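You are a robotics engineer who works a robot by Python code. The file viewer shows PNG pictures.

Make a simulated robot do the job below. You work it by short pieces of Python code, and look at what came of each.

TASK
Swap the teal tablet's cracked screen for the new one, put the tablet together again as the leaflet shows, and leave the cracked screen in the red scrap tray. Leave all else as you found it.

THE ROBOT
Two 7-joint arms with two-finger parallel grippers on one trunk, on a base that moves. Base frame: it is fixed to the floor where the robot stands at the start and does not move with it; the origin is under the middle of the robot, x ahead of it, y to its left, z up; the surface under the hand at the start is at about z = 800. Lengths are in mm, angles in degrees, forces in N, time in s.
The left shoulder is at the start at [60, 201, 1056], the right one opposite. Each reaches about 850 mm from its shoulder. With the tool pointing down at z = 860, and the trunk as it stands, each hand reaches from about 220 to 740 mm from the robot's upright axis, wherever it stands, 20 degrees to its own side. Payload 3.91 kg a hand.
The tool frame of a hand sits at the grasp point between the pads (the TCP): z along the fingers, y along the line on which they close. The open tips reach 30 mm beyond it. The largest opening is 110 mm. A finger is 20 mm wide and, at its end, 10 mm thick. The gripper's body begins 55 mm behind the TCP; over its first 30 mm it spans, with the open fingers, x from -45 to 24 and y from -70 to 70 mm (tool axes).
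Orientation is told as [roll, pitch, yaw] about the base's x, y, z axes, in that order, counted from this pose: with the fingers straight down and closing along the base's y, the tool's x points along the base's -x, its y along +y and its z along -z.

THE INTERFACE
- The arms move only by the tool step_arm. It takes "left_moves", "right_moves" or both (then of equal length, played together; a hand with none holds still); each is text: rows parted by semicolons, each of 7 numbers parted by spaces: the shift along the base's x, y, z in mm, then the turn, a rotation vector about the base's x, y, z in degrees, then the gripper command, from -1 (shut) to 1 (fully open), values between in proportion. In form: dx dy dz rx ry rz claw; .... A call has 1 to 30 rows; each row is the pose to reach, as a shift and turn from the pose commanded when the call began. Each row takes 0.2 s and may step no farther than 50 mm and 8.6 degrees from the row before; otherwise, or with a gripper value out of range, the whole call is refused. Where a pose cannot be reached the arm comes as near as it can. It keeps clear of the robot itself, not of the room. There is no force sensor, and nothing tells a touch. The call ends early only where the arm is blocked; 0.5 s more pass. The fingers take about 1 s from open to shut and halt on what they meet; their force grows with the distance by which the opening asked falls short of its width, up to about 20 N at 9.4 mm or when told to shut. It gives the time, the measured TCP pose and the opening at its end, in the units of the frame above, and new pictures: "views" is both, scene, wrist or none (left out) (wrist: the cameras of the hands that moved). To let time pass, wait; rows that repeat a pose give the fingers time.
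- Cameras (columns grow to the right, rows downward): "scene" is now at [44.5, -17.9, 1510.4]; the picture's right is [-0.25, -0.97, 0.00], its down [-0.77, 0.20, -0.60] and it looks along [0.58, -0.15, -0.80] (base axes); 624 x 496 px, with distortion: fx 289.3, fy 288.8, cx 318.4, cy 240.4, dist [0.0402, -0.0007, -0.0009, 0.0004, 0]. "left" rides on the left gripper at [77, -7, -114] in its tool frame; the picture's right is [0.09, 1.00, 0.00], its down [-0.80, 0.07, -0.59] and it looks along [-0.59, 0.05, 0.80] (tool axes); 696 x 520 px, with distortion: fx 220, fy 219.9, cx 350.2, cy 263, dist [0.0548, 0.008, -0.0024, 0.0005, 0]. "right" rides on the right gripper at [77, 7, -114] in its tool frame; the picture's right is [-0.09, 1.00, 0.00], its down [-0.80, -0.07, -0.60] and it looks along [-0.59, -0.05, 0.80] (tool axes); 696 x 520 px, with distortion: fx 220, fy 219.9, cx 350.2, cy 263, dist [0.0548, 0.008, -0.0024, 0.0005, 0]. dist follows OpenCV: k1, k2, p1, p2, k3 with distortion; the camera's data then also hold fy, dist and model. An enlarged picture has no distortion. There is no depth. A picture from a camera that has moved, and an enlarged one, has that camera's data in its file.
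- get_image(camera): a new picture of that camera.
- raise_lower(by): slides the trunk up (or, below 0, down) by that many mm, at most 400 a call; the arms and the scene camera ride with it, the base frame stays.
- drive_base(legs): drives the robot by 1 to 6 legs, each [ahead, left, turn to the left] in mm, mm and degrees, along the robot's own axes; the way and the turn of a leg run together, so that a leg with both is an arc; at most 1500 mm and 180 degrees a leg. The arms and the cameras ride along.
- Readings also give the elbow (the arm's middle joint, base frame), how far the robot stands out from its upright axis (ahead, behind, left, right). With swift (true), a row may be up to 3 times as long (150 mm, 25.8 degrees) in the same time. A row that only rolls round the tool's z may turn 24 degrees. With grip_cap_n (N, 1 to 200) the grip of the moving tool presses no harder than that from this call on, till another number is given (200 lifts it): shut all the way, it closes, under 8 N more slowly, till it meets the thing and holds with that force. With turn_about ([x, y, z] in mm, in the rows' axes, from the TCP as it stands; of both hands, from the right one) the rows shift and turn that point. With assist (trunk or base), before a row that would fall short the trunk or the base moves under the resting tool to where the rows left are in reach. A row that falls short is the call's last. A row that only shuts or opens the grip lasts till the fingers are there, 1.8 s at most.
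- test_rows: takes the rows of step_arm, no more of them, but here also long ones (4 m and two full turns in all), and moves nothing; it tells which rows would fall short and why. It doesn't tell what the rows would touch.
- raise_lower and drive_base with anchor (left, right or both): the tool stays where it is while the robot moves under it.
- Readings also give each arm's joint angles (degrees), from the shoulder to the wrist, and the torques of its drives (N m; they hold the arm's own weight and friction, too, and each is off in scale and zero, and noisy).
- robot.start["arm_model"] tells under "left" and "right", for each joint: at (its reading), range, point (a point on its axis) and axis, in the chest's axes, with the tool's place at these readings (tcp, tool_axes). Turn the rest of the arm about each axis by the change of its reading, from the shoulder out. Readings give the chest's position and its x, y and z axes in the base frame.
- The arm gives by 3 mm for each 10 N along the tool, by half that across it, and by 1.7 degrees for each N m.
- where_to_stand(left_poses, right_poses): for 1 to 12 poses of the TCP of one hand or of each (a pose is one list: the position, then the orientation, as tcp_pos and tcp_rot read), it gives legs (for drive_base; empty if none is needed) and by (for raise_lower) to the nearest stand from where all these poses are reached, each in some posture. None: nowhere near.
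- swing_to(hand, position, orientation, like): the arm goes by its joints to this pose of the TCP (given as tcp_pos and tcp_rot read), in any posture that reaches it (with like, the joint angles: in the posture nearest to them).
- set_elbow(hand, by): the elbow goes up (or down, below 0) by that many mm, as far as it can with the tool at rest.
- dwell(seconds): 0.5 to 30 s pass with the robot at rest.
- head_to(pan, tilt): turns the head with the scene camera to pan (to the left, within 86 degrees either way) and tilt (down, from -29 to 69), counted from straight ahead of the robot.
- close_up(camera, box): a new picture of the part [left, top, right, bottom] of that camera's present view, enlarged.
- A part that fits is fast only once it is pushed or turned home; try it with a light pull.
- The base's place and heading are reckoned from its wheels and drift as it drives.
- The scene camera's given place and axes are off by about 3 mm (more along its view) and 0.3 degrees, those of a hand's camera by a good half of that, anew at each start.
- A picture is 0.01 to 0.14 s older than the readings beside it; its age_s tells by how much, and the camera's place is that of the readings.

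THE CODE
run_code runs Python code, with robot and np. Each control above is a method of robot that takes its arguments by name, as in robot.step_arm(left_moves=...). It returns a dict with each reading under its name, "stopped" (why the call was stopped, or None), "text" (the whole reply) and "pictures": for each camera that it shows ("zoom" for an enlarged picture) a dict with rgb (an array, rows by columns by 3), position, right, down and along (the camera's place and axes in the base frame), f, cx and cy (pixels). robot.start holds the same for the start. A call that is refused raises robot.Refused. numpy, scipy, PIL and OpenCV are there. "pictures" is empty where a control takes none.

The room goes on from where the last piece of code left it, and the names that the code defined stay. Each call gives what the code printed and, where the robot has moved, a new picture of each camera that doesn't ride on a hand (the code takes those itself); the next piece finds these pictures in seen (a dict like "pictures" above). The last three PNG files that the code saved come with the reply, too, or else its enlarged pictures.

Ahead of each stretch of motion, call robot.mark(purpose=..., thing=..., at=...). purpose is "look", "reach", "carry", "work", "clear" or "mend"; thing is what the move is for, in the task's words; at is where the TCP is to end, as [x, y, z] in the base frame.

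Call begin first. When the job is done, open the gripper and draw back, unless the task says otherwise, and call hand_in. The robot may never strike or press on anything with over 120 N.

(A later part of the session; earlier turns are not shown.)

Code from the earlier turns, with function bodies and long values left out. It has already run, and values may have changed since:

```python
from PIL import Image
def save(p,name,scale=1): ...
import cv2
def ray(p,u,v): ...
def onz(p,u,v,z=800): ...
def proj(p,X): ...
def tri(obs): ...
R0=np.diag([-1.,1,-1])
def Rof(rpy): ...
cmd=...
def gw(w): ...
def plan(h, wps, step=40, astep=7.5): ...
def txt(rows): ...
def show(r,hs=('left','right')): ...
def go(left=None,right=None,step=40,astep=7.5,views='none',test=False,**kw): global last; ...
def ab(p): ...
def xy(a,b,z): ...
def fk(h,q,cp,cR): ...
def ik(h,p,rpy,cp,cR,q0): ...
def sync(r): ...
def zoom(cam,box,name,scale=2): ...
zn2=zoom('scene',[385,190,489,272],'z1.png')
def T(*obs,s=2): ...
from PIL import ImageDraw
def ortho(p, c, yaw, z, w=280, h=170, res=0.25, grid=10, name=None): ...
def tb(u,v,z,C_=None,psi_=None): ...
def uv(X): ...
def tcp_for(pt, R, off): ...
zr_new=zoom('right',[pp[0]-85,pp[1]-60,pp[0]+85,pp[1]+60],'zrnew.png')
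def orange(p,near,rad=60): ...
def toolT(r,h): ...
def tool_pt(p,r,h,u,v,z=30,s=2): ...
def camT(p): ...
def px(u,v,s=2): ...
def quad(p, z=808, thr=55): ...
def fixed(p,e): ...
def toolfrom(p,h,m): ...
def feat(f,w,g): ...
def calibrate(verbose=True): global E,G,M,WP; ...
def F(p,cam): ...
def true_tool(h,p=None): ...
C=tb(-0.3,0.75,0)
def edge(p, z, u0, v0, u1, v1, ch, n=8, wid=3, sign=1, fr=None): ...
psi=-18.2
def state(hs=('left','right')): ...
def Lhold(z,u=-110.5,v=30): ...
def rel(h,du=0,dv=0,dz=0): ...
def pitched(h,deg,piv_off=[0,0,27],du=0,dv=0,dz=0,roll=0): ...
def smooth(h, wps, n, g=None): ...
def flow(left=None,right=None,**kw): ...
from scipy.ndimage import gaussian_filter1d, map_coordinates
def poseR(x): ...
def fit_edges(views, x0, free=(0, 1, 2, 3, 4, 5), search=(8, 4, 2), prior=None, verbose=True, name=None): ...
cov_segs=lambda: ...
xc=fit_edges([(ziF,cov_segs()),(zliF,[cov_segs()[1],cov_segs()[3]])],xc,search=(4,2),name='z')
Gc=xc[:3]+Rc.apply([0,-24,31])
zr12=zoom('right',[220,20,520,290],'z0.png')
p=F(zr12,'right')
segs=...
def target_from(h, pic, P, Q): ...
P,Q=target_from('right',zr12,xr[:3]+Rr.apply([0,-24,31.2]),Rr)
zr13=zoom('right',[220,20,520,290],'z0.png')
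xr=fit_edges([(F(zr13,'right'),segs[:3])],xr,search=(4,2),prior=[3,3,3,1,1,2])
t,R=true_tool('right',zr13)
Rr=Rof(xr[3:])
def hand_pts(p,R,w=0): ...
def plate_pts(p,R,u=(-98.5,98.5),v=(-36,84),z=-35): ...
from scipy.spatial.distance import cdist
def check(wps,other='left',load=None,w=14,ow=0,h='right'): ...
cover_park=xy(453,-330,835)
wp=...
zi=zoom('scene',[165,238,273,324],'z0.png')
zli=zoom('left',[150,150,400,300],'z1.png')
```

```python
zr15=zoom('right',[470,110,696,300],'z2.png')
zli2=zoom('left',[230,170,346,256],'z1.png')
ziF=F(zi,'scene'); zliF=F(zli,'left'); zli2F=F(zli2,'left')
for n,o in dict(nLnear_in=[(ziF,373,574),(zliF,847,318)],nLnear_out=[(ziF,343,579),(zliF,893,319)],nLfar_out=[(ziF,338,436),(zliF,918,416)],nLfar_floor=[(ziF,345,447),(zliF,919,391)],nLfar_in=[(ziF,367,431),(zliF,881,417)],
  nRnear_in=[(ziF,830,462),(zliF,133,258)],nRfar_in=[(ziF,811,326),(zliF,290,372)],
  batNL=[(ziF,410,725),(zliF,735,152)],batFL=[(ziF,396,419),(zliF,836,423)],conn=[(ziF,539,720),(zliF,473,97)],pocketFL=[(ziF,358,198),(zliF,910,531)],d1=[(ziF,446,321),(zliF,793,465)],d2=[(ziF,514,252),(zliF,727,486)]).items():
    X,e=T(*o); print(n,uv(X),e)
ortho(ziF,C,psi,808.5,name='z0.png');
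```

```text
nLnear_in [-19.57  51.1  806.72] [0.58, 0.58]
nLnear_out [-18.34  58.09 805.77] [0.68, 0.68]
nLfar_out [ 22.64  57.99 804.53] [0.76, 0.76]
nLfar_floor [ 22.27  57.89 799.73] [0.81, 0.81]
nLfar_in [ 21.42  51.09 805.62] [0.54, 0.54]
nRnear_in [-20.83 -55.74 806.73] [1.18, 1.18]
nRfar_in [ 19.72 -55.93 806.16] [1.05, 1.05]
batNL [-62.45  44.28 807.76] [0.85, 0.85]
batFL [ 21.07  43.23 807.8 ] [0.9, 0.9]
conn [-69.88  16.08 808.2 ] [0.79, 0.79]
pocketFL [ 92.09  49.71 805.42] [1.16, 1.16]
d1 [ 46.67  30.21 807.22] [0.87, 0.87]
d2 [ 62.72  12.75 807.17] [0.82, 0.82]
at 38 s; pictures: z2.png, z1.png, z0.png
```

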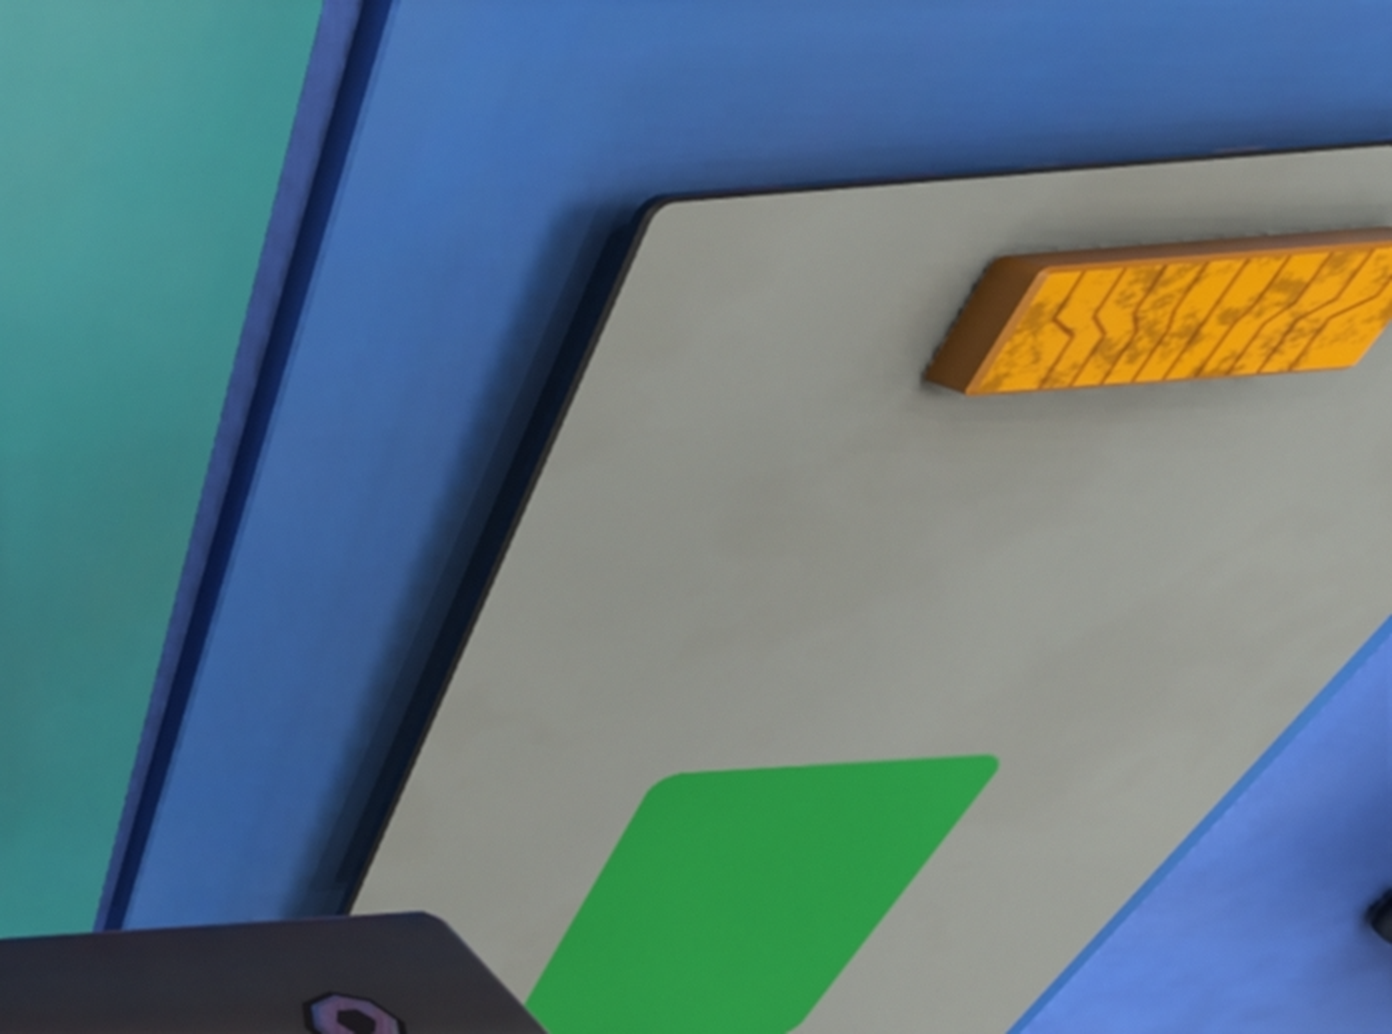

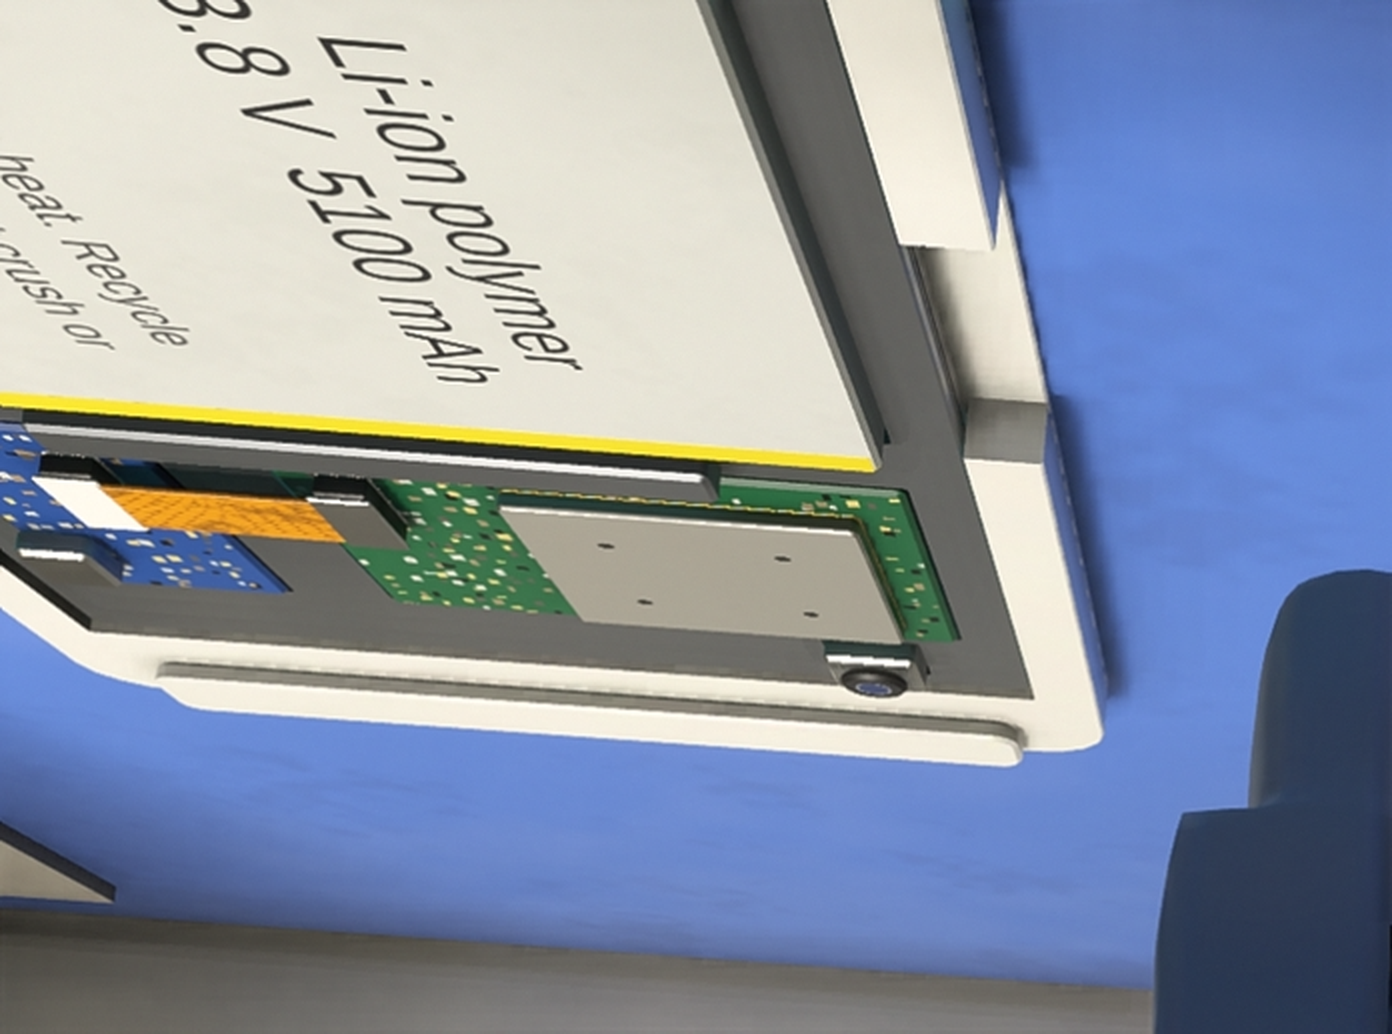

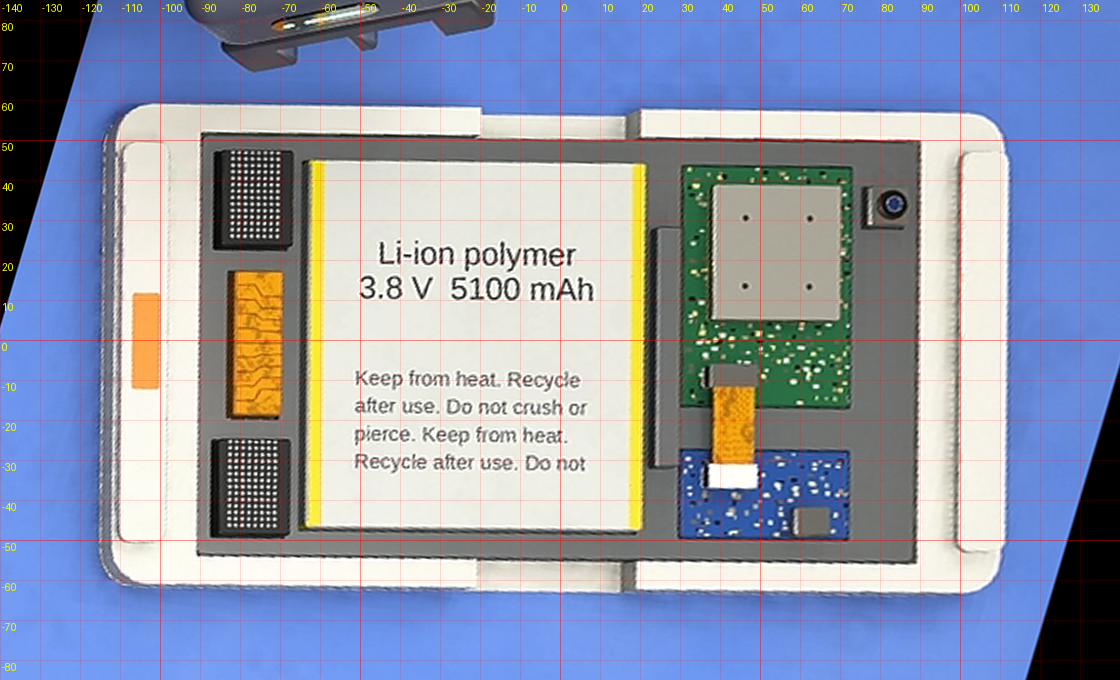

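```python
def crop(z,box,k,name,s=2,gamma=1):
    b=[int(x/s) for x in box]; im=z['rgb'][b[1]:b[3],b[0]:b[2]].astype(float); im=(255*(im/255)**gamma).astype(np.uint8)
    Image.fromarray(im).resize(((b[2]-b[0])*k,(b[3]-b[1])*k),Image.BICUBIC).save(name)
crop(zli2,[840,200,1120,500],8,'z0.png',gamma=.7)
crop(zi,[320,400,440,600],10,'z1.png',gamma=.8)
def at_uv(p,x,y,u=None,v=None,s=2):
    o,d=ray(p,*px(x,y,s)); o2=uv(o); d2=uv(o+d)-o2; k=0 if u is not None else 1
    return o2+d2*((u if u is not None else v)-o2[k])/d2[k]
print(uv(zli2F['position']))
for n,(x,y) in dict(topout=(1045,462),botout=(1047,404),topin=(966,458),botin=(966,399)).items(): print(n,at_uv(zli2F,x,y,u=19.8))
```

```text
[-206.74   87.09  899.01]
topout [ 19.8   57.72 805.93]
botout [ 19.8   57.47 800.49]
topin [ 19.8   50.75 806.07]
botin [ 19.8   50.29 800.56]
at 38 s; pictures: z0.png, z1.png
```

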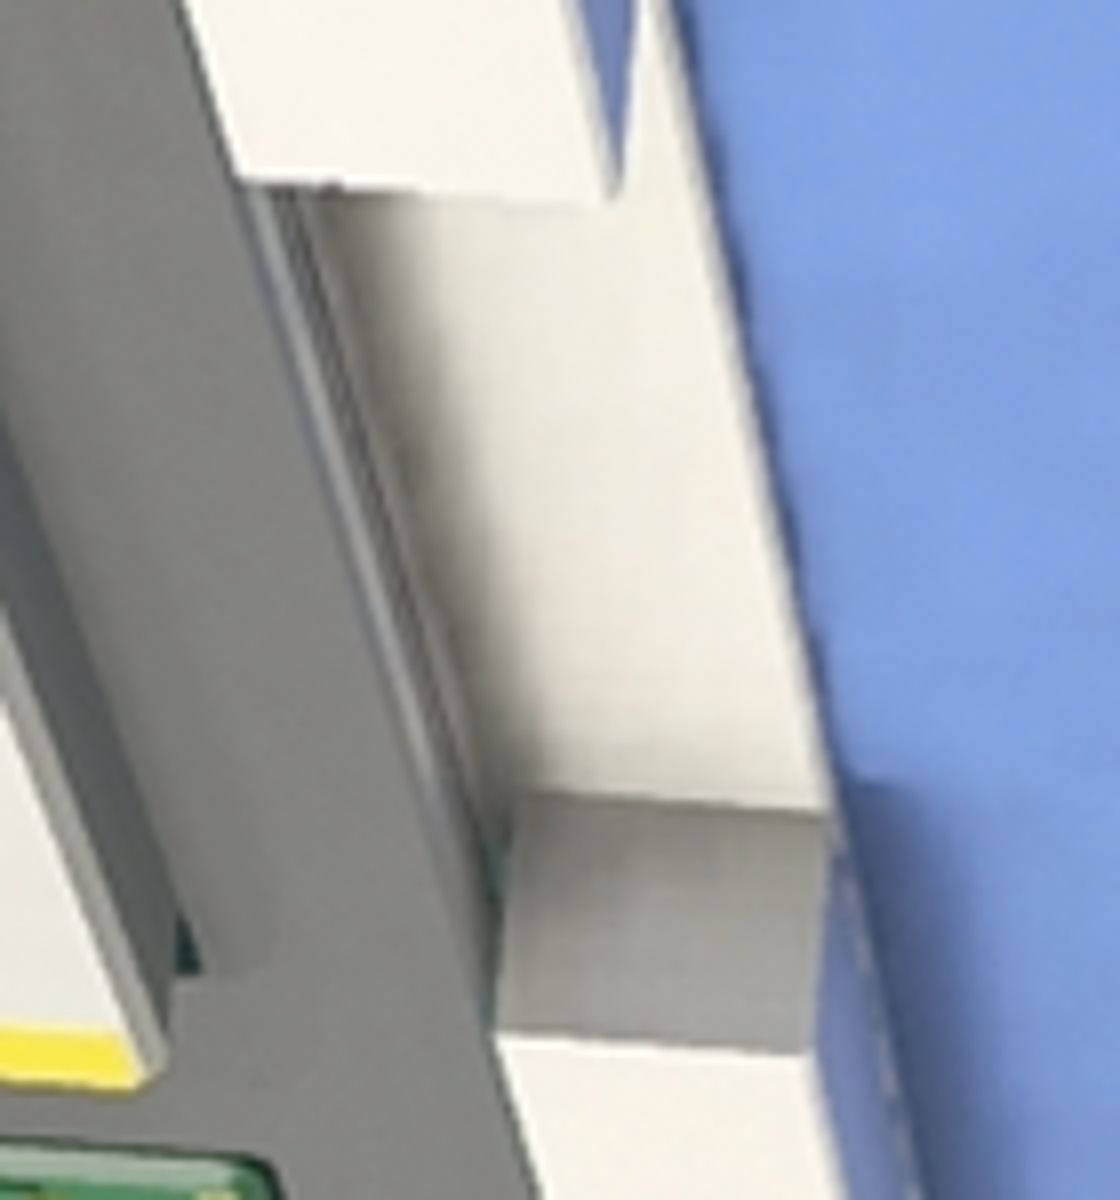

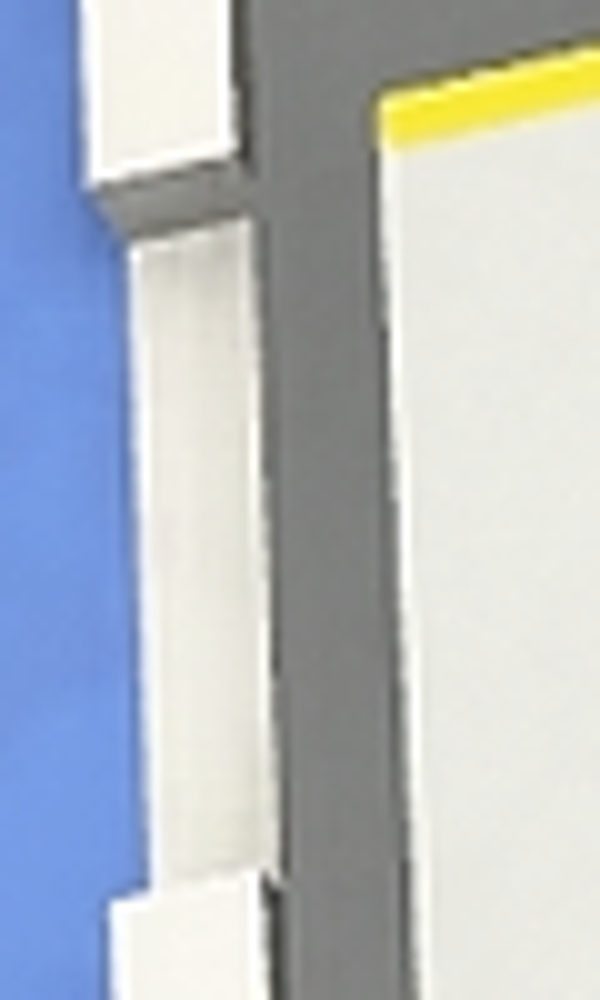

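```python
def side(p,v_of_u,us,zs,fr=None):
    fr=fr or tb
    P=np.array([[fr(u,v_of_u(u),z) for u in us] for z in zs]); q=proj(p,P.reshape(-1,3)).reshape(len(zs),len(us),2).astype(np.float32)
    return cv2.remap(p['rgb'],q[...,0],q[...,1],cv2.INTER_CUBIC)
zs_=np.arange(809,797,-.025); us_=np.arange(-25,25,.05)
vin=lambda u:50.5-(u-19.8)*0.0115
im=side(zli2F,lambda u:vin(u)-0.4,us_,zs_); im2=side(zli2F,lambda u:vin(u)+7.1,us_,zs_)
I=Image.fromarray(np.vstack([im,im2])); D=ImageDraw.Draw(I)
for k in (0,1):
    for z in range(798,809): y=(809-z)/.025+k*len(zs_); D.line([0,y,30,y],fill=(255,0,0)); D.text((32,y-5),str(z),fill=(255,0,0))
I.save('z0.png')
pf=im[:,(us_>-8)&(us_<4)].mean((1,2)); print([(round(z,1),int(v)) for z,v in zip(zs_[::8],pf[::8])])
# the new screen
zr15F=F(zr15,'right'); zn2F=F(zn2,'scene'); zrnF=F(zr_new,'right')
for n,o in dict(cornerNL=[(zr15F,657,203),(zn2F,417,653)],conn=[(zr15F,968,393),(zn2F,427,519),(zrnF,1053,366)],conn_bot=[(zr15F,927,379),(zn2F,425,530),(zrnF,1047,354)],conn2=[(zr15F,1354,367),(zn2F,364,414),(zrnF,1091,495)],green=[(zr15F,657,777),(zn2F,610,502),(zrnF,801,427)],green2=[(zr15F,1000,756),(zn2F,531,382)],NR=[(zn2F,1064,511),(zrnF,242,486)]).items():
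    X,e=T(*o); print(n,ab(X),e)
```

```text
[(np.float64(809.0), 98), (np.float64(808.8), 98), (np.float64(808.6), 98), (np.float64(808.4), 98), (np.float64(808.2), 98), (np.float64(808.0), 98), (np.float64(807.8), 98), (np.float64(807.6), 98), (np.float64(807.4), 98), (np.float64(807.2), 98), (np.float64(807.0), 98), (np.float64(806.8), 98), (np.float64(806.6), 99), (np.float64(806.4), 99), (np.float64(806.2), 99), (np.float64(806.0), 96), (np.float64(805.8), 90), (np.float64(805.6), 84), (np.float64(805.4), 83), (np.float64(805.2), 89), (np.float64(805.0), 102), (np.float64(804.8), 116), (np.float64(804.6), 127), (np.float64(804.4), 128), (np.float64(804.2), 120), (np.float64(804.0), 105), (np.float64(803.8), 87), (np.float64(803.6), 76), (np.float64(803.4), 72), (np.float64(803.2), 71), (np.float64(803.0), 65), (np.float64(802.8), 59), (np.float64(802.6), 61), (np.float64(802.4), 71), (np.float64(802.2), 83), (np.float64(802.0), 88), (np.float64(801.8), 85), (np.float64(801.6), 81), (np.float64(801.4), 77), (np.float64(801.2), 73), (np.float64(801.0), 70), (np.float64(800.8), 69), (np.float64(800.6), 70), (np.float64(800.4), 73), (np.float64(800.2), 76), (np.float64(800.0), 82), (np.float64(799.8), 91), (np.float64(799.6), 100), (np.float64(799.4), 109), (np.float64(799.2), 118), (np.float64(799.0), 126), (np.float64(798.8), 134), (np.float64(798.6), 141), (np.float64(798.4), 148), (np.float64(798.2), 155), (np.float64(798.0), 162), (np.float64(797.8), 168), (np.float64(797.6), 175), (np.float64(797.4), 181), (np.float64(797.2), 187)]
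cornerNL [ 559.21 -285.88  830.05] [1.27, 1.27]
conn [ 596.9  -307.87  828.19] [2.46, 0.88, 1.72]
conn_bot [ 596.25 -307.83  824.67] [2.46, 1.0, 1.6]
conn2 [ 631.31 -308.05  829.04] [2.06, 0.7, 1.6]
green [ 593.15 -356.57  823.72] [2.56, 1.74, 0.93]
green2 [ 628.23 -352.2   829.59] [0.89, 0.89]
NR [ 558.62 -465.18  823.76] [0.05, 0.05]
at 38 s; pictures: z0.png
```

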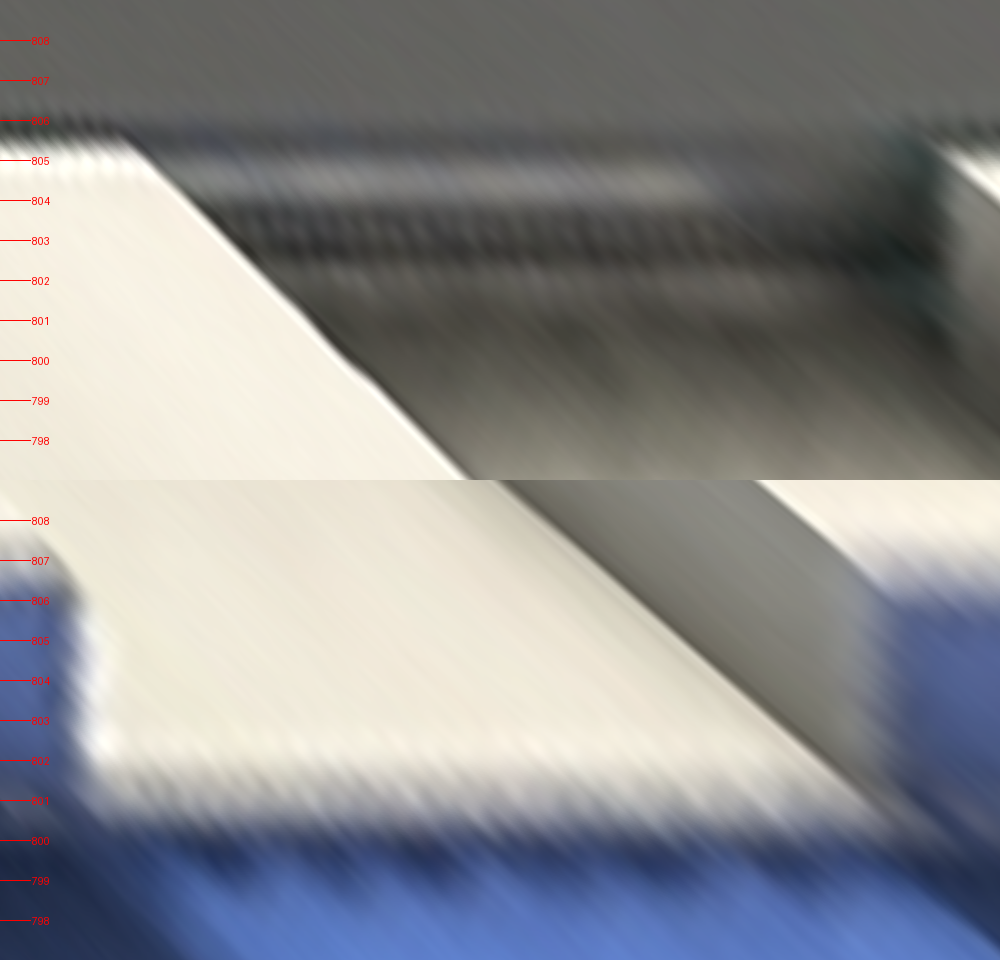

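```python
robot.mark(purpose='carry',thing="teal tablet's back cover",at=rel('right',0,0,-5).tolist())
r=go(right=[(rel('right',0,0,-5),None,None,2)]); state(['right']); cover_park_cmd=dict(cmd['right'])
C=tb(0.3,-1.8,0); psi=-18.85
Mpre=tb(0,0,858)
wp=[(cmd['right']['p']+[0,0,.5],[0,0,-109.4],gw(28),1.5),(cmd['right']['p']+xy(0,8,35),[0,0,-108],gw(45),1.3),(xy(520,0,900),[0,0,-55],1),(tb(-5,-25,885),[0,0,psi-2],1),(Mpre,[0,0,psi],1,1.5)]
check(wp,w=110)
robot.mark(purpose='reach',thing="teal tablet's mid plate",at=tb(0,0,834).tolist())
r=flow(right=wp); state()
zr16=zoom('right',[180,0,560,290],'z0.png'); zl16=zoom('left',[230,170,346,256],'z1.png'); zs16=zoom('scene',[160,225,274,330],'z2.png')
```

```text
right [ 317.1 -463.3  835.9] [   0.1   -0.3 -109.3] w 13.0 cmd [ 317.67 -461.73  835.  ] elb [261.6, -300.5, 1300.8] 
  j [14.4, 34.2, -36.4, 104.4, 9.1, 32.6, 38.8] tq [-3.9, -9.35, -0.32, -2.59, 0.02, 0.15, -0.02]
t 38.7 stopped None
right uvz [-176.11 -622.02  836.17] rpy [  -0.02   -0.36 -109.42] dev [ 1.51 -0.41  1.17] [-0.33  0.14 -0.02] w 13.0
[ 453. -330.  835.] [   0.    0. -109.] other 546.0 leaflet 247 tray 999 low 805.0
[ 453. -330.  836.] [   0.    0. -109.] other 546.0 leaflet 247 tray 999 low 806.0
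[ 453. -325.  862.] [   0.    0. -109.] other 541.0 leaflet 254 tray 999 low 832.0
[ 454. -316.  874.] [   0.    0. -107.] other 531.0 leaflet 259 tray 999 low 844.0
[ 457. -294.  880.] [   0.    0. -103.] other 508.0 leaflet 195 tray 999 low 850.0
[ 462. -262.  886.] [  0.   0. -98.] other 476.0 leaflet 176 tray 158 low 856.0
[ 470. -222.  890.] [  0.   0. -91.] other 436.0 leaflet 170 tray 32 low 860.0
[ 479. -177.  894.] [  0.   0. -83.] other 394.0 leaflet 164 tray 36 low 864.0
[ 489. -129.  897.] [  0.   0. -75.] other 351.0 leaflet 158 tray 39 low 867.0
[500. -81. 899.] [  0.   0. -67.] other 309.0 leaflet 152 tray 41 low 869.0
[511. -36. 900.] [  0.   0. -60.] other 271.0 leaflet 147 tray 42 low 870.0
[521.   4. 900.] [  0.   0. -54.] other 237.0 leaflet 141 tray 42 low 870.0
[534.  44. 900.] [  0.   0. -49.] other 196.0 leaflet 133 tray 42 low 870.0
[548.  87. 899.] [  0.   0. -43.] other 154.0 leaflet 124 tray 41 low 869.0
[564. 130. 897.] [  0.   0. -37.] other 115.0 leaflet 116 tray 999 low 867.0
[580. 171. 895.] [  0.   0. -32.] other 83.0 leaflet 100 tray 999 low 865.0
[594. 209. 893.] [  0.   0. -27.] other 65.0 leaflet 91 tray 999 low 863.0
[605. 241. 890.] [  0.   0. -24.] other 52.0 leaflet 95 tray 999 low 860.0
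[612. 265. 886.] [  0.   0. -21.] other 40.0 leaflet 999 tray 999 low 856.0
[616. 282. 876.] [  0.   0. -20.] other 30.0 leaflet 999 tray 999 low 846.0
[618. 293. 858.] [  0.   0. -19.] other 18.0 leaflet 999 tray 999 low 828.0
right [678.5  73.4 857.4] [  0.1  -0.3 -18.8] w 108.8 cmd [680.27  71.5  858.  ] elb [423.6, -27.6, 1216.3] 
  j [-41.4, 74.3, -9.5, 58.0, -7.7, 60.2, 40.9] tq [-6.9, -18.34, 0.45, -4.53, 0.08, 0.1, 0.06]
t 43.4 stopped None
left uvz [-70.61  94.56 870.95] rpy [  0.16 -44.69 -19.1 ] dev [-0.07 -1.69 -2.34] [0.21 0.26 0.21] w 0.1
right uvz [ -1.79   1.48 858.08] rpy [  0.07  -0.37 -18.88] dev [-1.79  1.48  0.08] [-0.06 -0.37 -0.03] w 108.8
at 43 s; pictures: scene, z0.png, z1.png, z2.png
```

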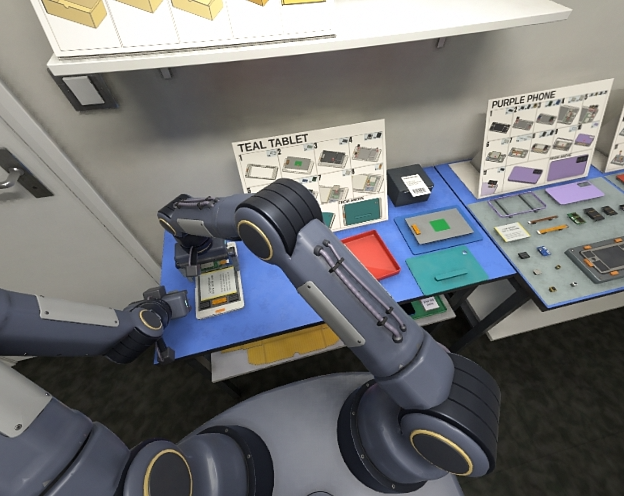

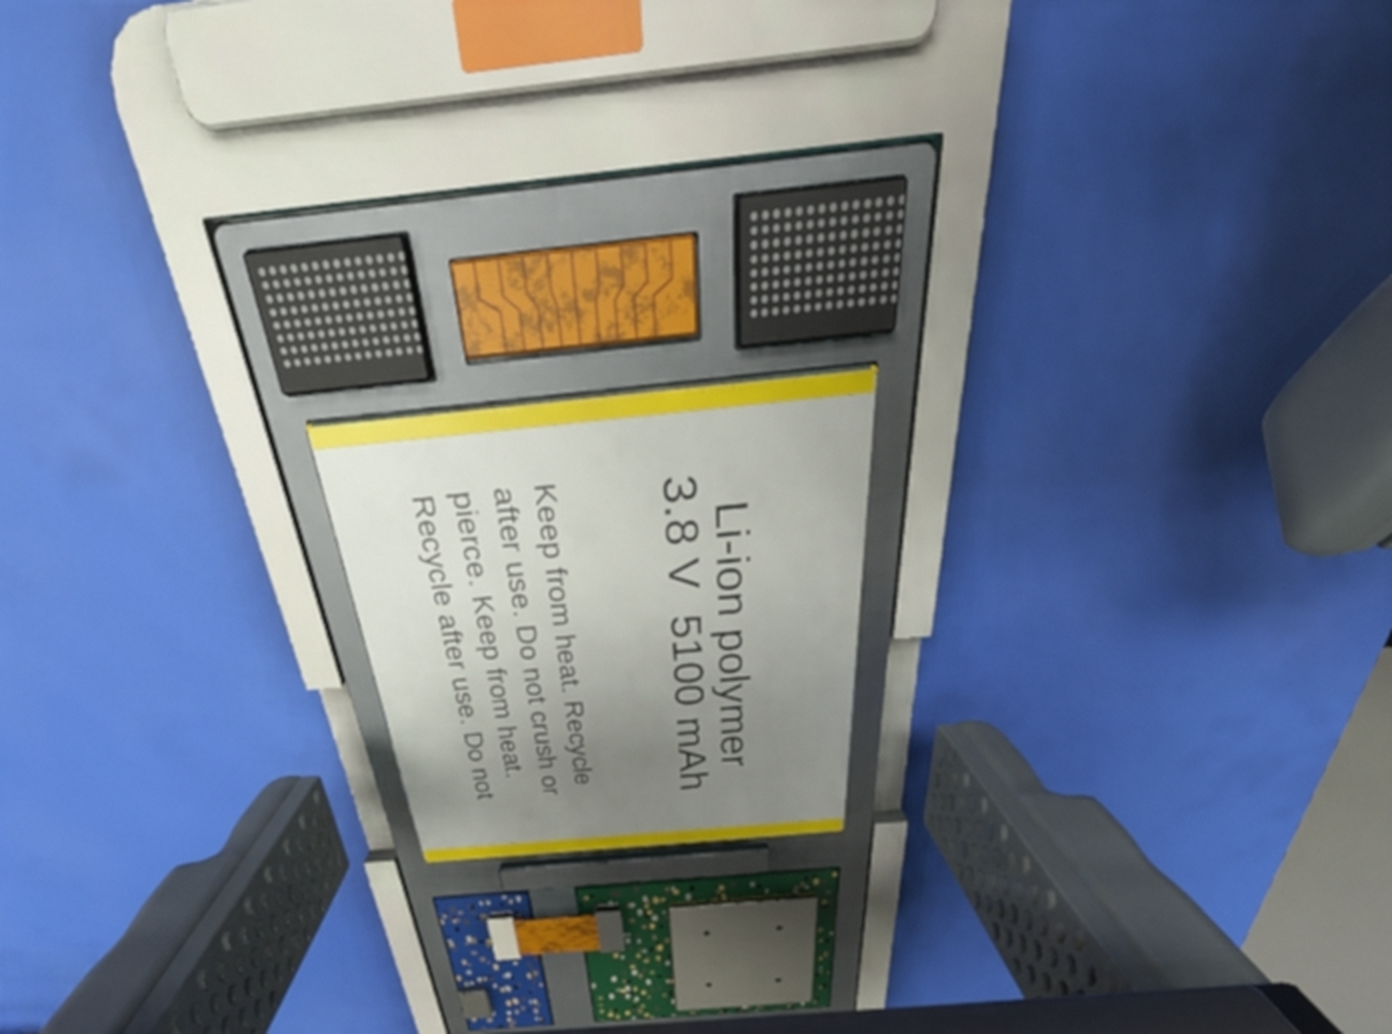

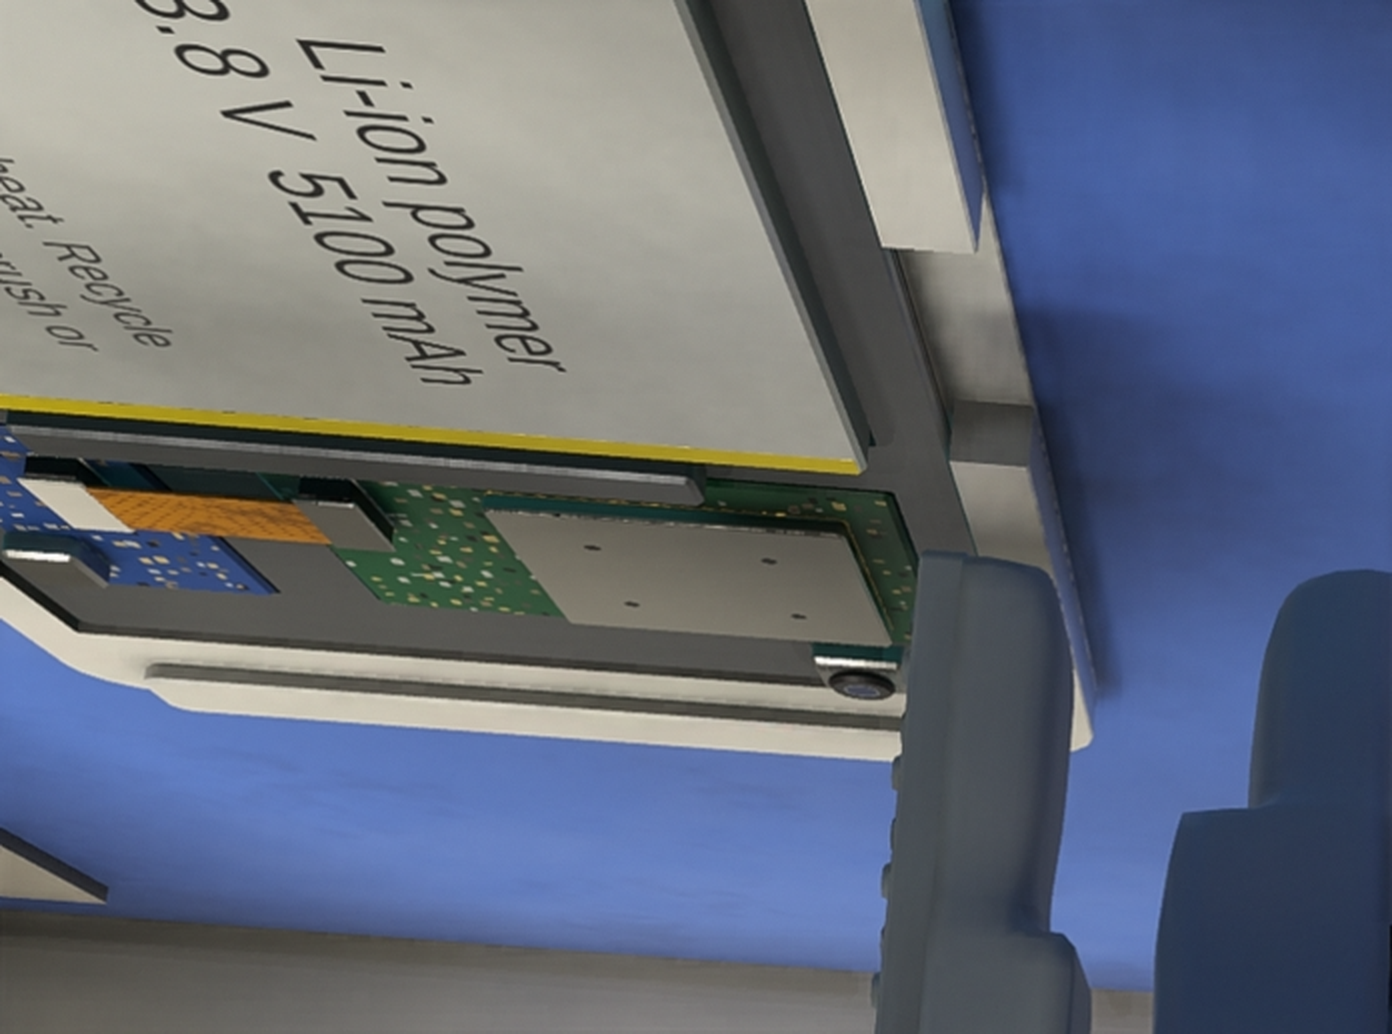

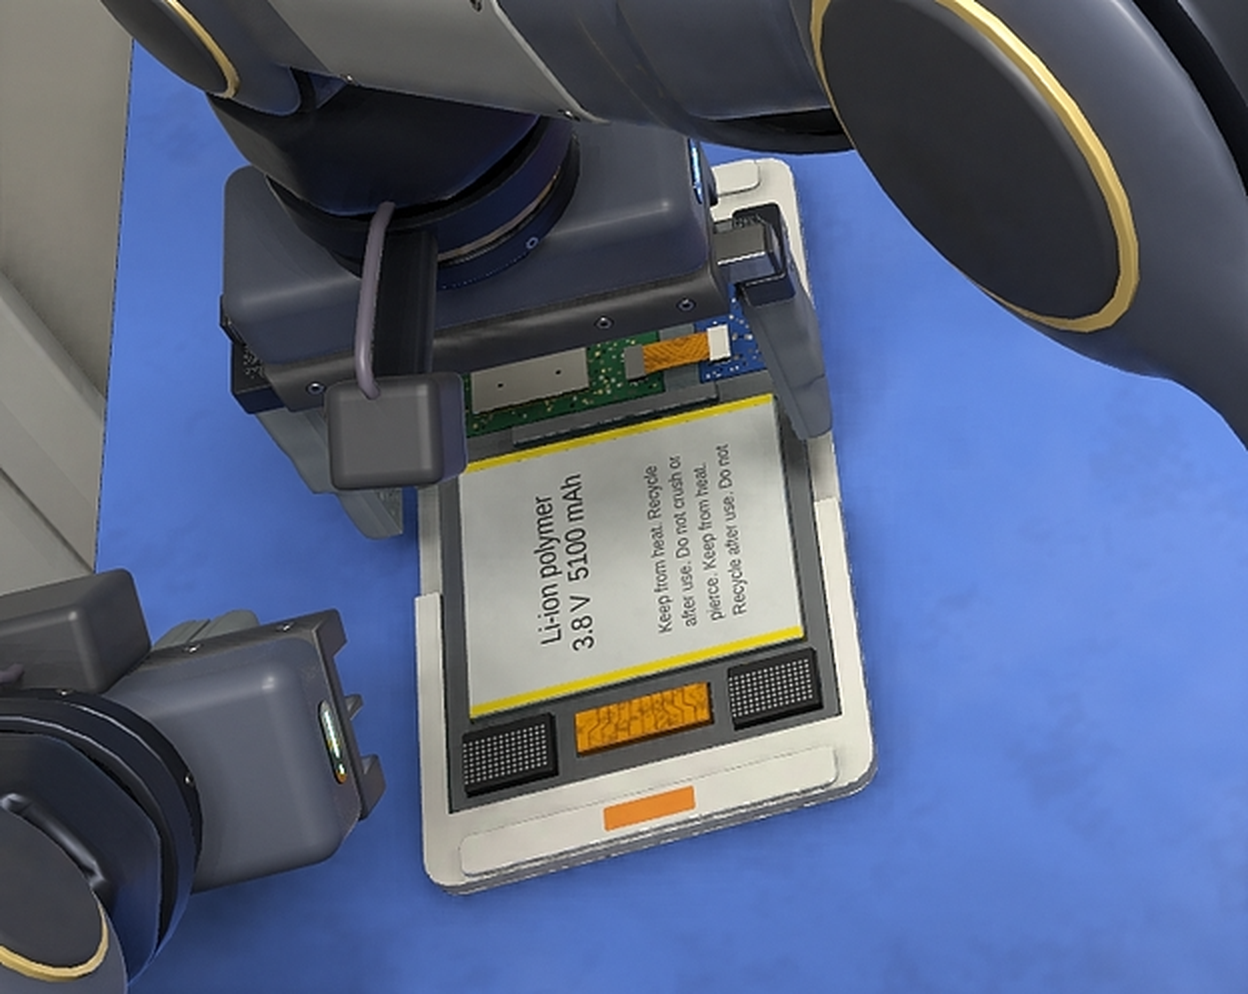

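```python
p=F(zr16,'right'); ortho(p,C,psi,807,w=240,h=140,res=.2,name='z0.png')
G1=[.33,.33,.33]
for u in (-90,-60,-30,30,55):
    print(u,edge(p,807,u,56,u,66,[-1,0,0])[1],edge(p,807,u,-56,u,-66,[-1,0,0])[1], '| inner',edge(p,807,u,48,u,58,G1)[1],edge(p,807,u,-48,u,-58,G1)[1])
print('pocket near',[edge(p,807,-86,v,-95,v,G1)[0] for v in (-40,0,40)])
print('notch',[edge(p,807,-25,v,-14,v,G1,wid=1,sign=-1)[0] for v in (-57,57)],[edge(p,807,14,v,25,v,G1,wid=1)[0] for v in (-57,57)])
p=ziF
for u in (-80,-40,40,80):
    print('scene',u,edge(p,807,u,56,u,66,[-1,0,0])[1],edge(p,807,u,-56,u,-66,[-1,0,0])[1], '| inner',edge(p,807,u,48,u,58,G1)[1],edge(p,807,u,-48,u,-58,G1)[1])
print('pocket',[edge(p,807,-86,v,-95,v,G1)[0] for v in (-40,0,40)],[edge(p,807,86,v,95,v,G1)[0] for v in (-40,0,40)])
RL2=Rof([0,-45,psi])
def Lside(z,u=-55,v=64.5): return tcp_for(tb(u,v,z),RL2,[10,0,30])
for zr_ in (858,846,834):
    H=hand_pts(tb(0,0,zr_),Rof([0,0,psi]),110)
    print(zr_,[cdist(H,hand_pts(q,RL2)).min().round() for q in (cmd['left']['p'],Lside(825,v=80),Lside(812),Lside(806))])
```

```text
-90 61.1 -60.65 | inner 53.95 -53.45
-60 61.15 -60.65 | inner 53.95 -53.4
-30 61.1 -60.65 | inner 53.9 -53.4
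30 61.1 -60.75 | inner 53.85 -53.4
55 61.0 -60.75 | inner 53.9 -53.4
pocket near [np.float64(-91.2), np.float64(-91.15), np.float64(-91.15)]
notch [np.float64(-20.25), np.float64(-20.2)] [np.float64(20.1), np.float64(20.3)]
scene -80 60.3 -59.95 | inner 53.3 -52.95
scene -40 60.3 -60.0 | inner 53.3 -52.95
scene 40 60.2 -59.95 | inner 53.35 -52.9
scene 80 60.3 -59.9 | inner 53.25 -52.95
pocket [np.float64(-86.6), np.float64(-90.0), np.float64(-90.05)] [np.float64(90.55), np.float64(90.5), np.float64(90.5)]
858 [np.float64(18.0), np.float64(31.0), np.float64(29.0), np.float64(32.0)]
846 [np.float64(16.0), np.float64(22.0), np.float64(26.0), np.float64(28.0)]
834 [np.float64(8.0), np.float64(16.0), np.float64(23.0), np.float64(24.0)]
at 43 s; pictures: z0.png
```

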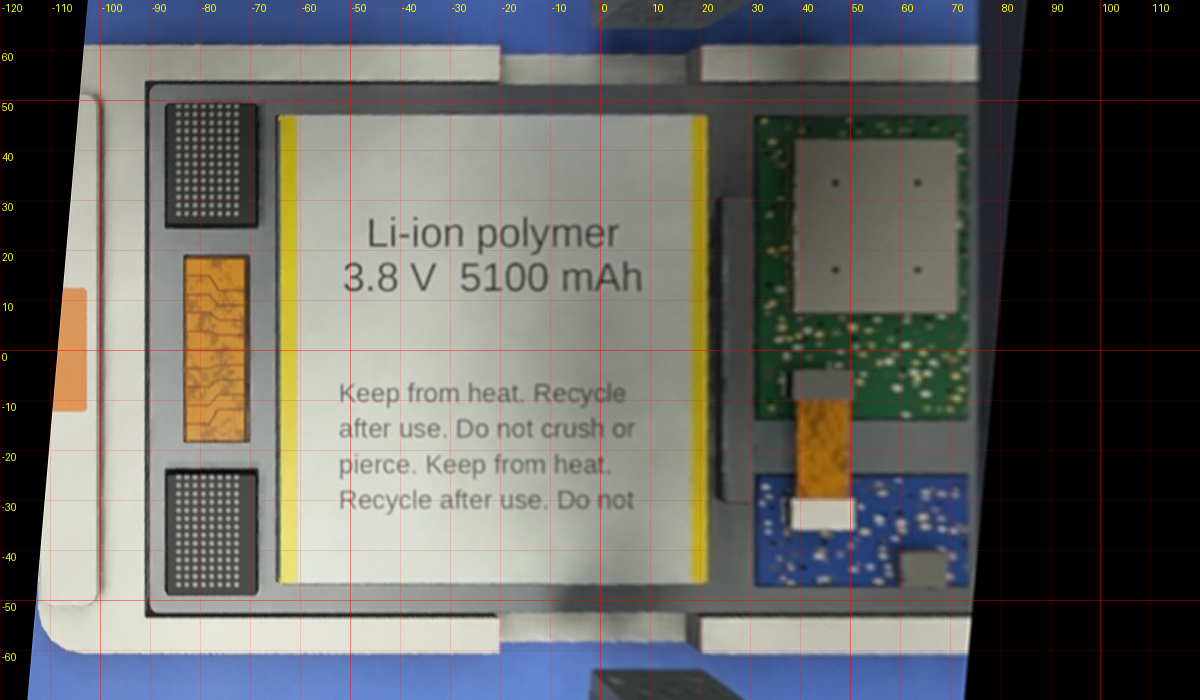

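```python
RB=[-1,0,0]; W1=[.33,.33,.33]
def frame_segs(uL=((-85,-24),(24,70)),uR=((-85,-24),(24,70)),near=True,inner=True,notch=True,far=False):
    S=[]
    for a,b in uL:
        S.append(((a,60.1,0),(b,60.1,0),RB,1))
        if inner: S.append(((a,53,0),(b,53,0),W1,1))
    for a,b in uR:
        S.append(((b,-60.1,0),(a,-60.1,0),RB,1))
        if inner: S.append(((b,-53,0),(a,-53,0),W1,1))
    if near: S.append(((-90.1,-48,0),(-90.1,48,0),W1,1))
    if far: S.append(((90.1,48,0),(90.1,-48,0),W1,1))
    if notch:
        for s in (1,-1): S+=[((-20,s*56.5-1.5,0),(-20,s*56.5+1.5,0),W1,1),((20,s*56.5+1.5,0),(20,s*56.5-1.5,0),W1,1)]
    return S
xf0=np.r_[tb(0,0,808.5),0,0,psi]
def tool_in(x,h,pic):
    t,R=true_tool(h,pic); Rr=Rof(x[3:]); return Rr.inv().apply(t-x[:3]),(Rr.inv()*R).as_euler('xyz',degrees=True)
xf=fit_edges([(F(zr16,'right'),frame_segs())],xf0,search=(4,2),prior=[5,5,5,1,1,2]); print(tool_in(xf,'right',zr16))
pl_=F(zl16,'left')
segL=[((-70,53,0),(-22,53,0),W1,1),((-60,60.1,0),(-22,60.1,0),RB,1),((22,53,0),(40,53,0),W1,1),((22,60.1,0),(40,60.1,0),RB,1),((-20,54,0),(-20,59,0),W1,1),((20,59,0),(20,54,0),W1,1),((90.1,35,0),(90.1,-48,0),W1,1),((88,-53,0),(70,-53,0),W1,1)]
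xl=fit_edges([(pl_,segL)],xf0+[0,0,-2,0,0,0],search=(6,3,2),prior=[1.5,2,3,.15,.15,.3],name='z')
def in_frame(x,p,X,Y,u=None,v=None,z=None,s=2):
    o,d=ray(p,*px(X,Y,s)); Rr=Rof(x[3:]).inv(); o=Rr.apply(o-x[:3]); d=Rr.apply(d); k,val=(0,u) if u is not None else (1,v) if v is not None else (2,z)
    return o+d*(val-o[k])/d[k]
for n,q,u in [('notch near top',(975,253),-20),('far top',(1028,465),20),('far floor',(1030,407),20),('pad corner',(921,552),-11.4)]: print(n,in_frame(xl,pl_,*q,u=u))
```

```text
fit [679.56  72.12 809.03  -0.11   0.03 -18.88] uv [ -0.87   0.35 809.03] n 134 med mm 0.019291219433564138
(array([-0.94,  1.04, 49.05]), array([ 0.17, -0.4 ,  0.  ]))
fit [679.29  70.39 806.96  -0.02   0.12 -18.87] uv [ -0.57  -1.37 806.96] n 49 med mm 0.014194948092165618
notch near top [-20.    59.85  -0.1 ]
far top [20.   60.04 -0.15]
far floor [20.   59.77 -5.57]
pad corner [-11.4   56.52  20.1 ]
at 43 s; pictures: z0.png
```

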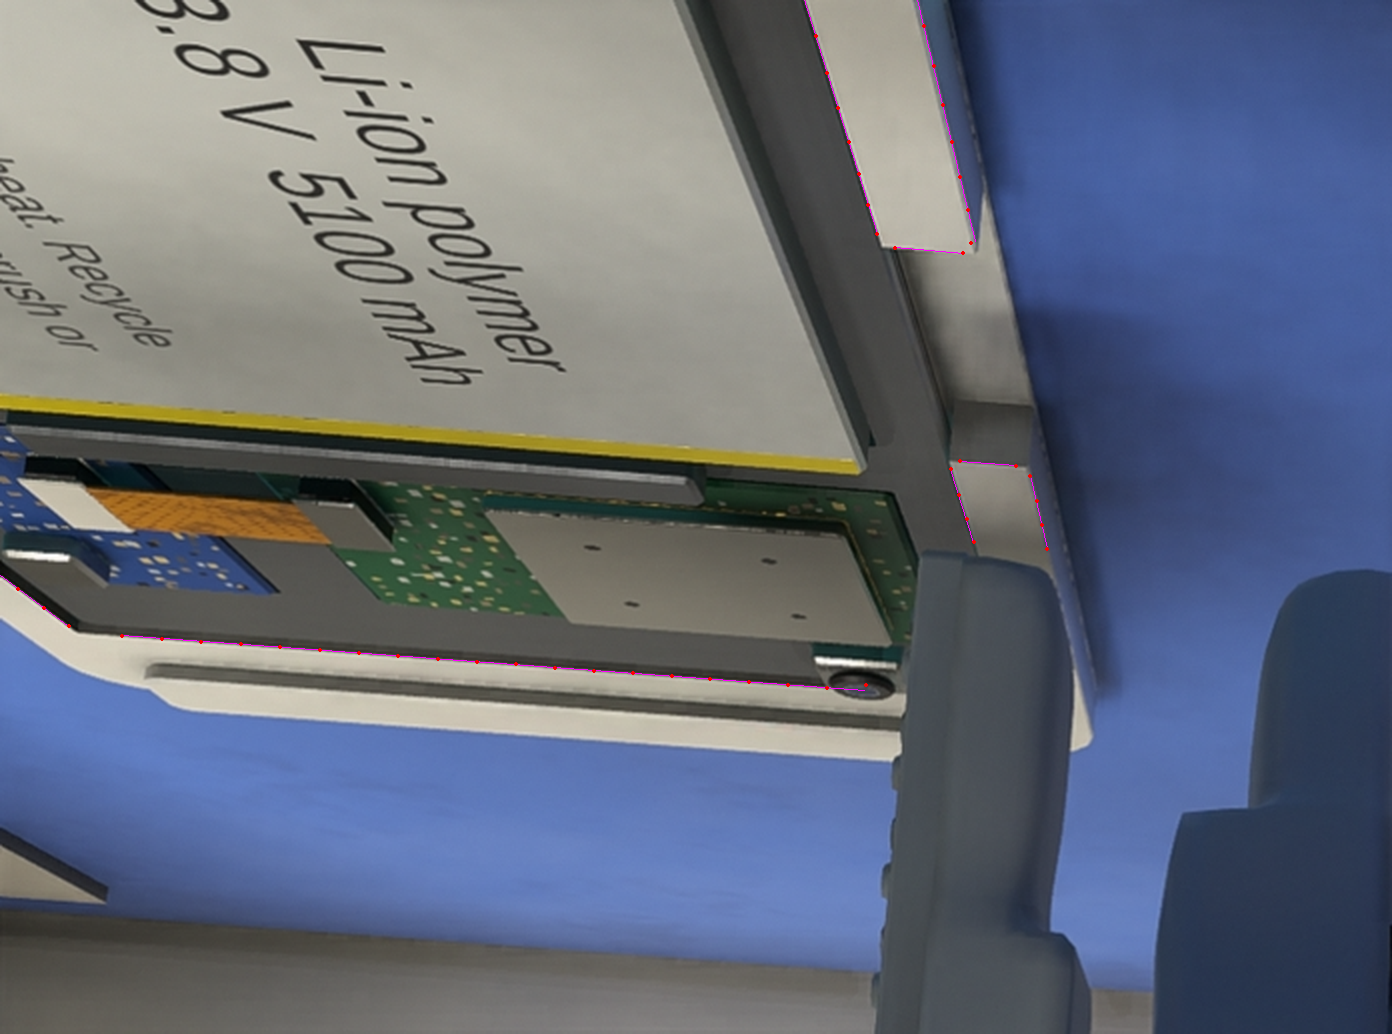

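```python
def vdrop(p,top,bot,z,s=2):
    X=onz(p,*px(*top,s),z); hs=np.arange(0,30,.02); q=proj(p,X-hs[:,None]*np.array([0,0,1.])); d=np.linalg.norm(q-px(*bot,s),axis=1); return hs[d.argmin()].round(2),d.min().round(2)
print('connector',vdrop(zr15F,(968,394),(926,379),829),vdrop(zr15F,(1040,271),(990,262),829))
crop(zr15,[520,170,760,380],10,'z0.png',gamma=.5)
X0=onz(zr15F,*px(600,330),825); 
im=zr15['rgb'].astype(float).mean(2); hs=np.arange(-1,12,.2); 
acc=0
for (a,b) in [(610,307),(560,425),(500,567),(440,708)]:
    X=onz(zr15F,*px(a,b),825); q=proj(zr15F,X-hs[:,None]*np.array([0,0,1.])); v=map_coordinates(im,[q[:,1],q[:,0]],order=1); print(v.astype(int))
# connector and battery heights inside the tablet: right camera against left camera
prF=F(zr16,'right'); pliF=F(zli,'left'); xl2=fit_edges([(pliF,segL)],xl,search=(4,2),prior=[1.5,2,3,.15,.15,.3])
def tri_fr(obs):
    A_=np.zeros((3,3));b=np.zeros(3)
    for x,p,X,Y in obs:
        o,d=ray(p,*px(X,Y)); Rr=Rof(x[3:]).inv(); o=Rr.apply(o-x[:3]); d=Rr.apply(d); Mx=np.eye(3)-np.outer(d,d); A_+=Mx; b+=Mx@o
    return np.linalg.solve(A_,b)
print('conn',tri_fr([(xf,prF,696,335),(xl2,pliF,473,97)]),'bat',tri_fr([(xf,prF,842,830),(xl2,pliF,836,423)]),'pcb',tri_fr([(xf,prF,840,866),(xl,pl_,890,492)]),'slot',tri_fr([(xf,prF,700,340),(xl2,pliF,489,82)]))
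```

```text
connector (np.float64(4.48), np.float64(0.31)) (np.float64(4.72), np.float64(1.58))
[139 140 136 107  73  49  46  46  41  32  24  23  23  23  23  22  21  20
  20  20  20  20  20  20  22  29  34  35  35  36  37  38  39  40  41  43
  45  45  48  51  56  57  58  58  59  60  60  60  61  62  62  63  65  65
  66  68  69  71  73  75  78  80  81  83  85]
[135 137 135 122  88  57  42  42  40  34  28  24  22  23  23  23  22  21
  20  19  20  19  19  19  19  21  26  31  34  34  34  35  36  36  37  38
  39  40  40  40  43  46  50  52  53  54  54  54  54  55  56  56  57  58
  59  61  63  64  65  66  68  69  72  74  76]
[137 137 139 139 122  92  58  43  38  37  34  26  23  22  23  22  23  23
  22  21  21  21  21  20  20  21  22  25  28  33  35  35  36  37  37  37
  38  39  40  40  41  41  42  45  48  52  53  53  53  53  54  54  55  56
  58  60  62  63  63  64  65  67  69  71  73]
[135 135 137 137 134 117  86  58  41  35  35  32  27  24  23  22  22  23
  25  25  24  24  24  23  23  22  23  24  25  27  32  35  36  37  38  39
  39  39  40  41  41  41  42  43  43  43  45  49  52  54  54  55  57  57
  57  59  61  62  62  63  64  66  68  70  72]
fit [679.48  71.01 805.76   0.1    0.22 -18.85] uv [ -0.6   -0.72 805.76] n 56 med mm 0.030327164770671718
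conn [-70.18  17.54   1.76] bat [19.71 45.51  2.  ] pcb [30.77 46.35 -0.8 ] slot [-69.32  18.47  -0.95]
at 43 s; pictures: z0.png
```

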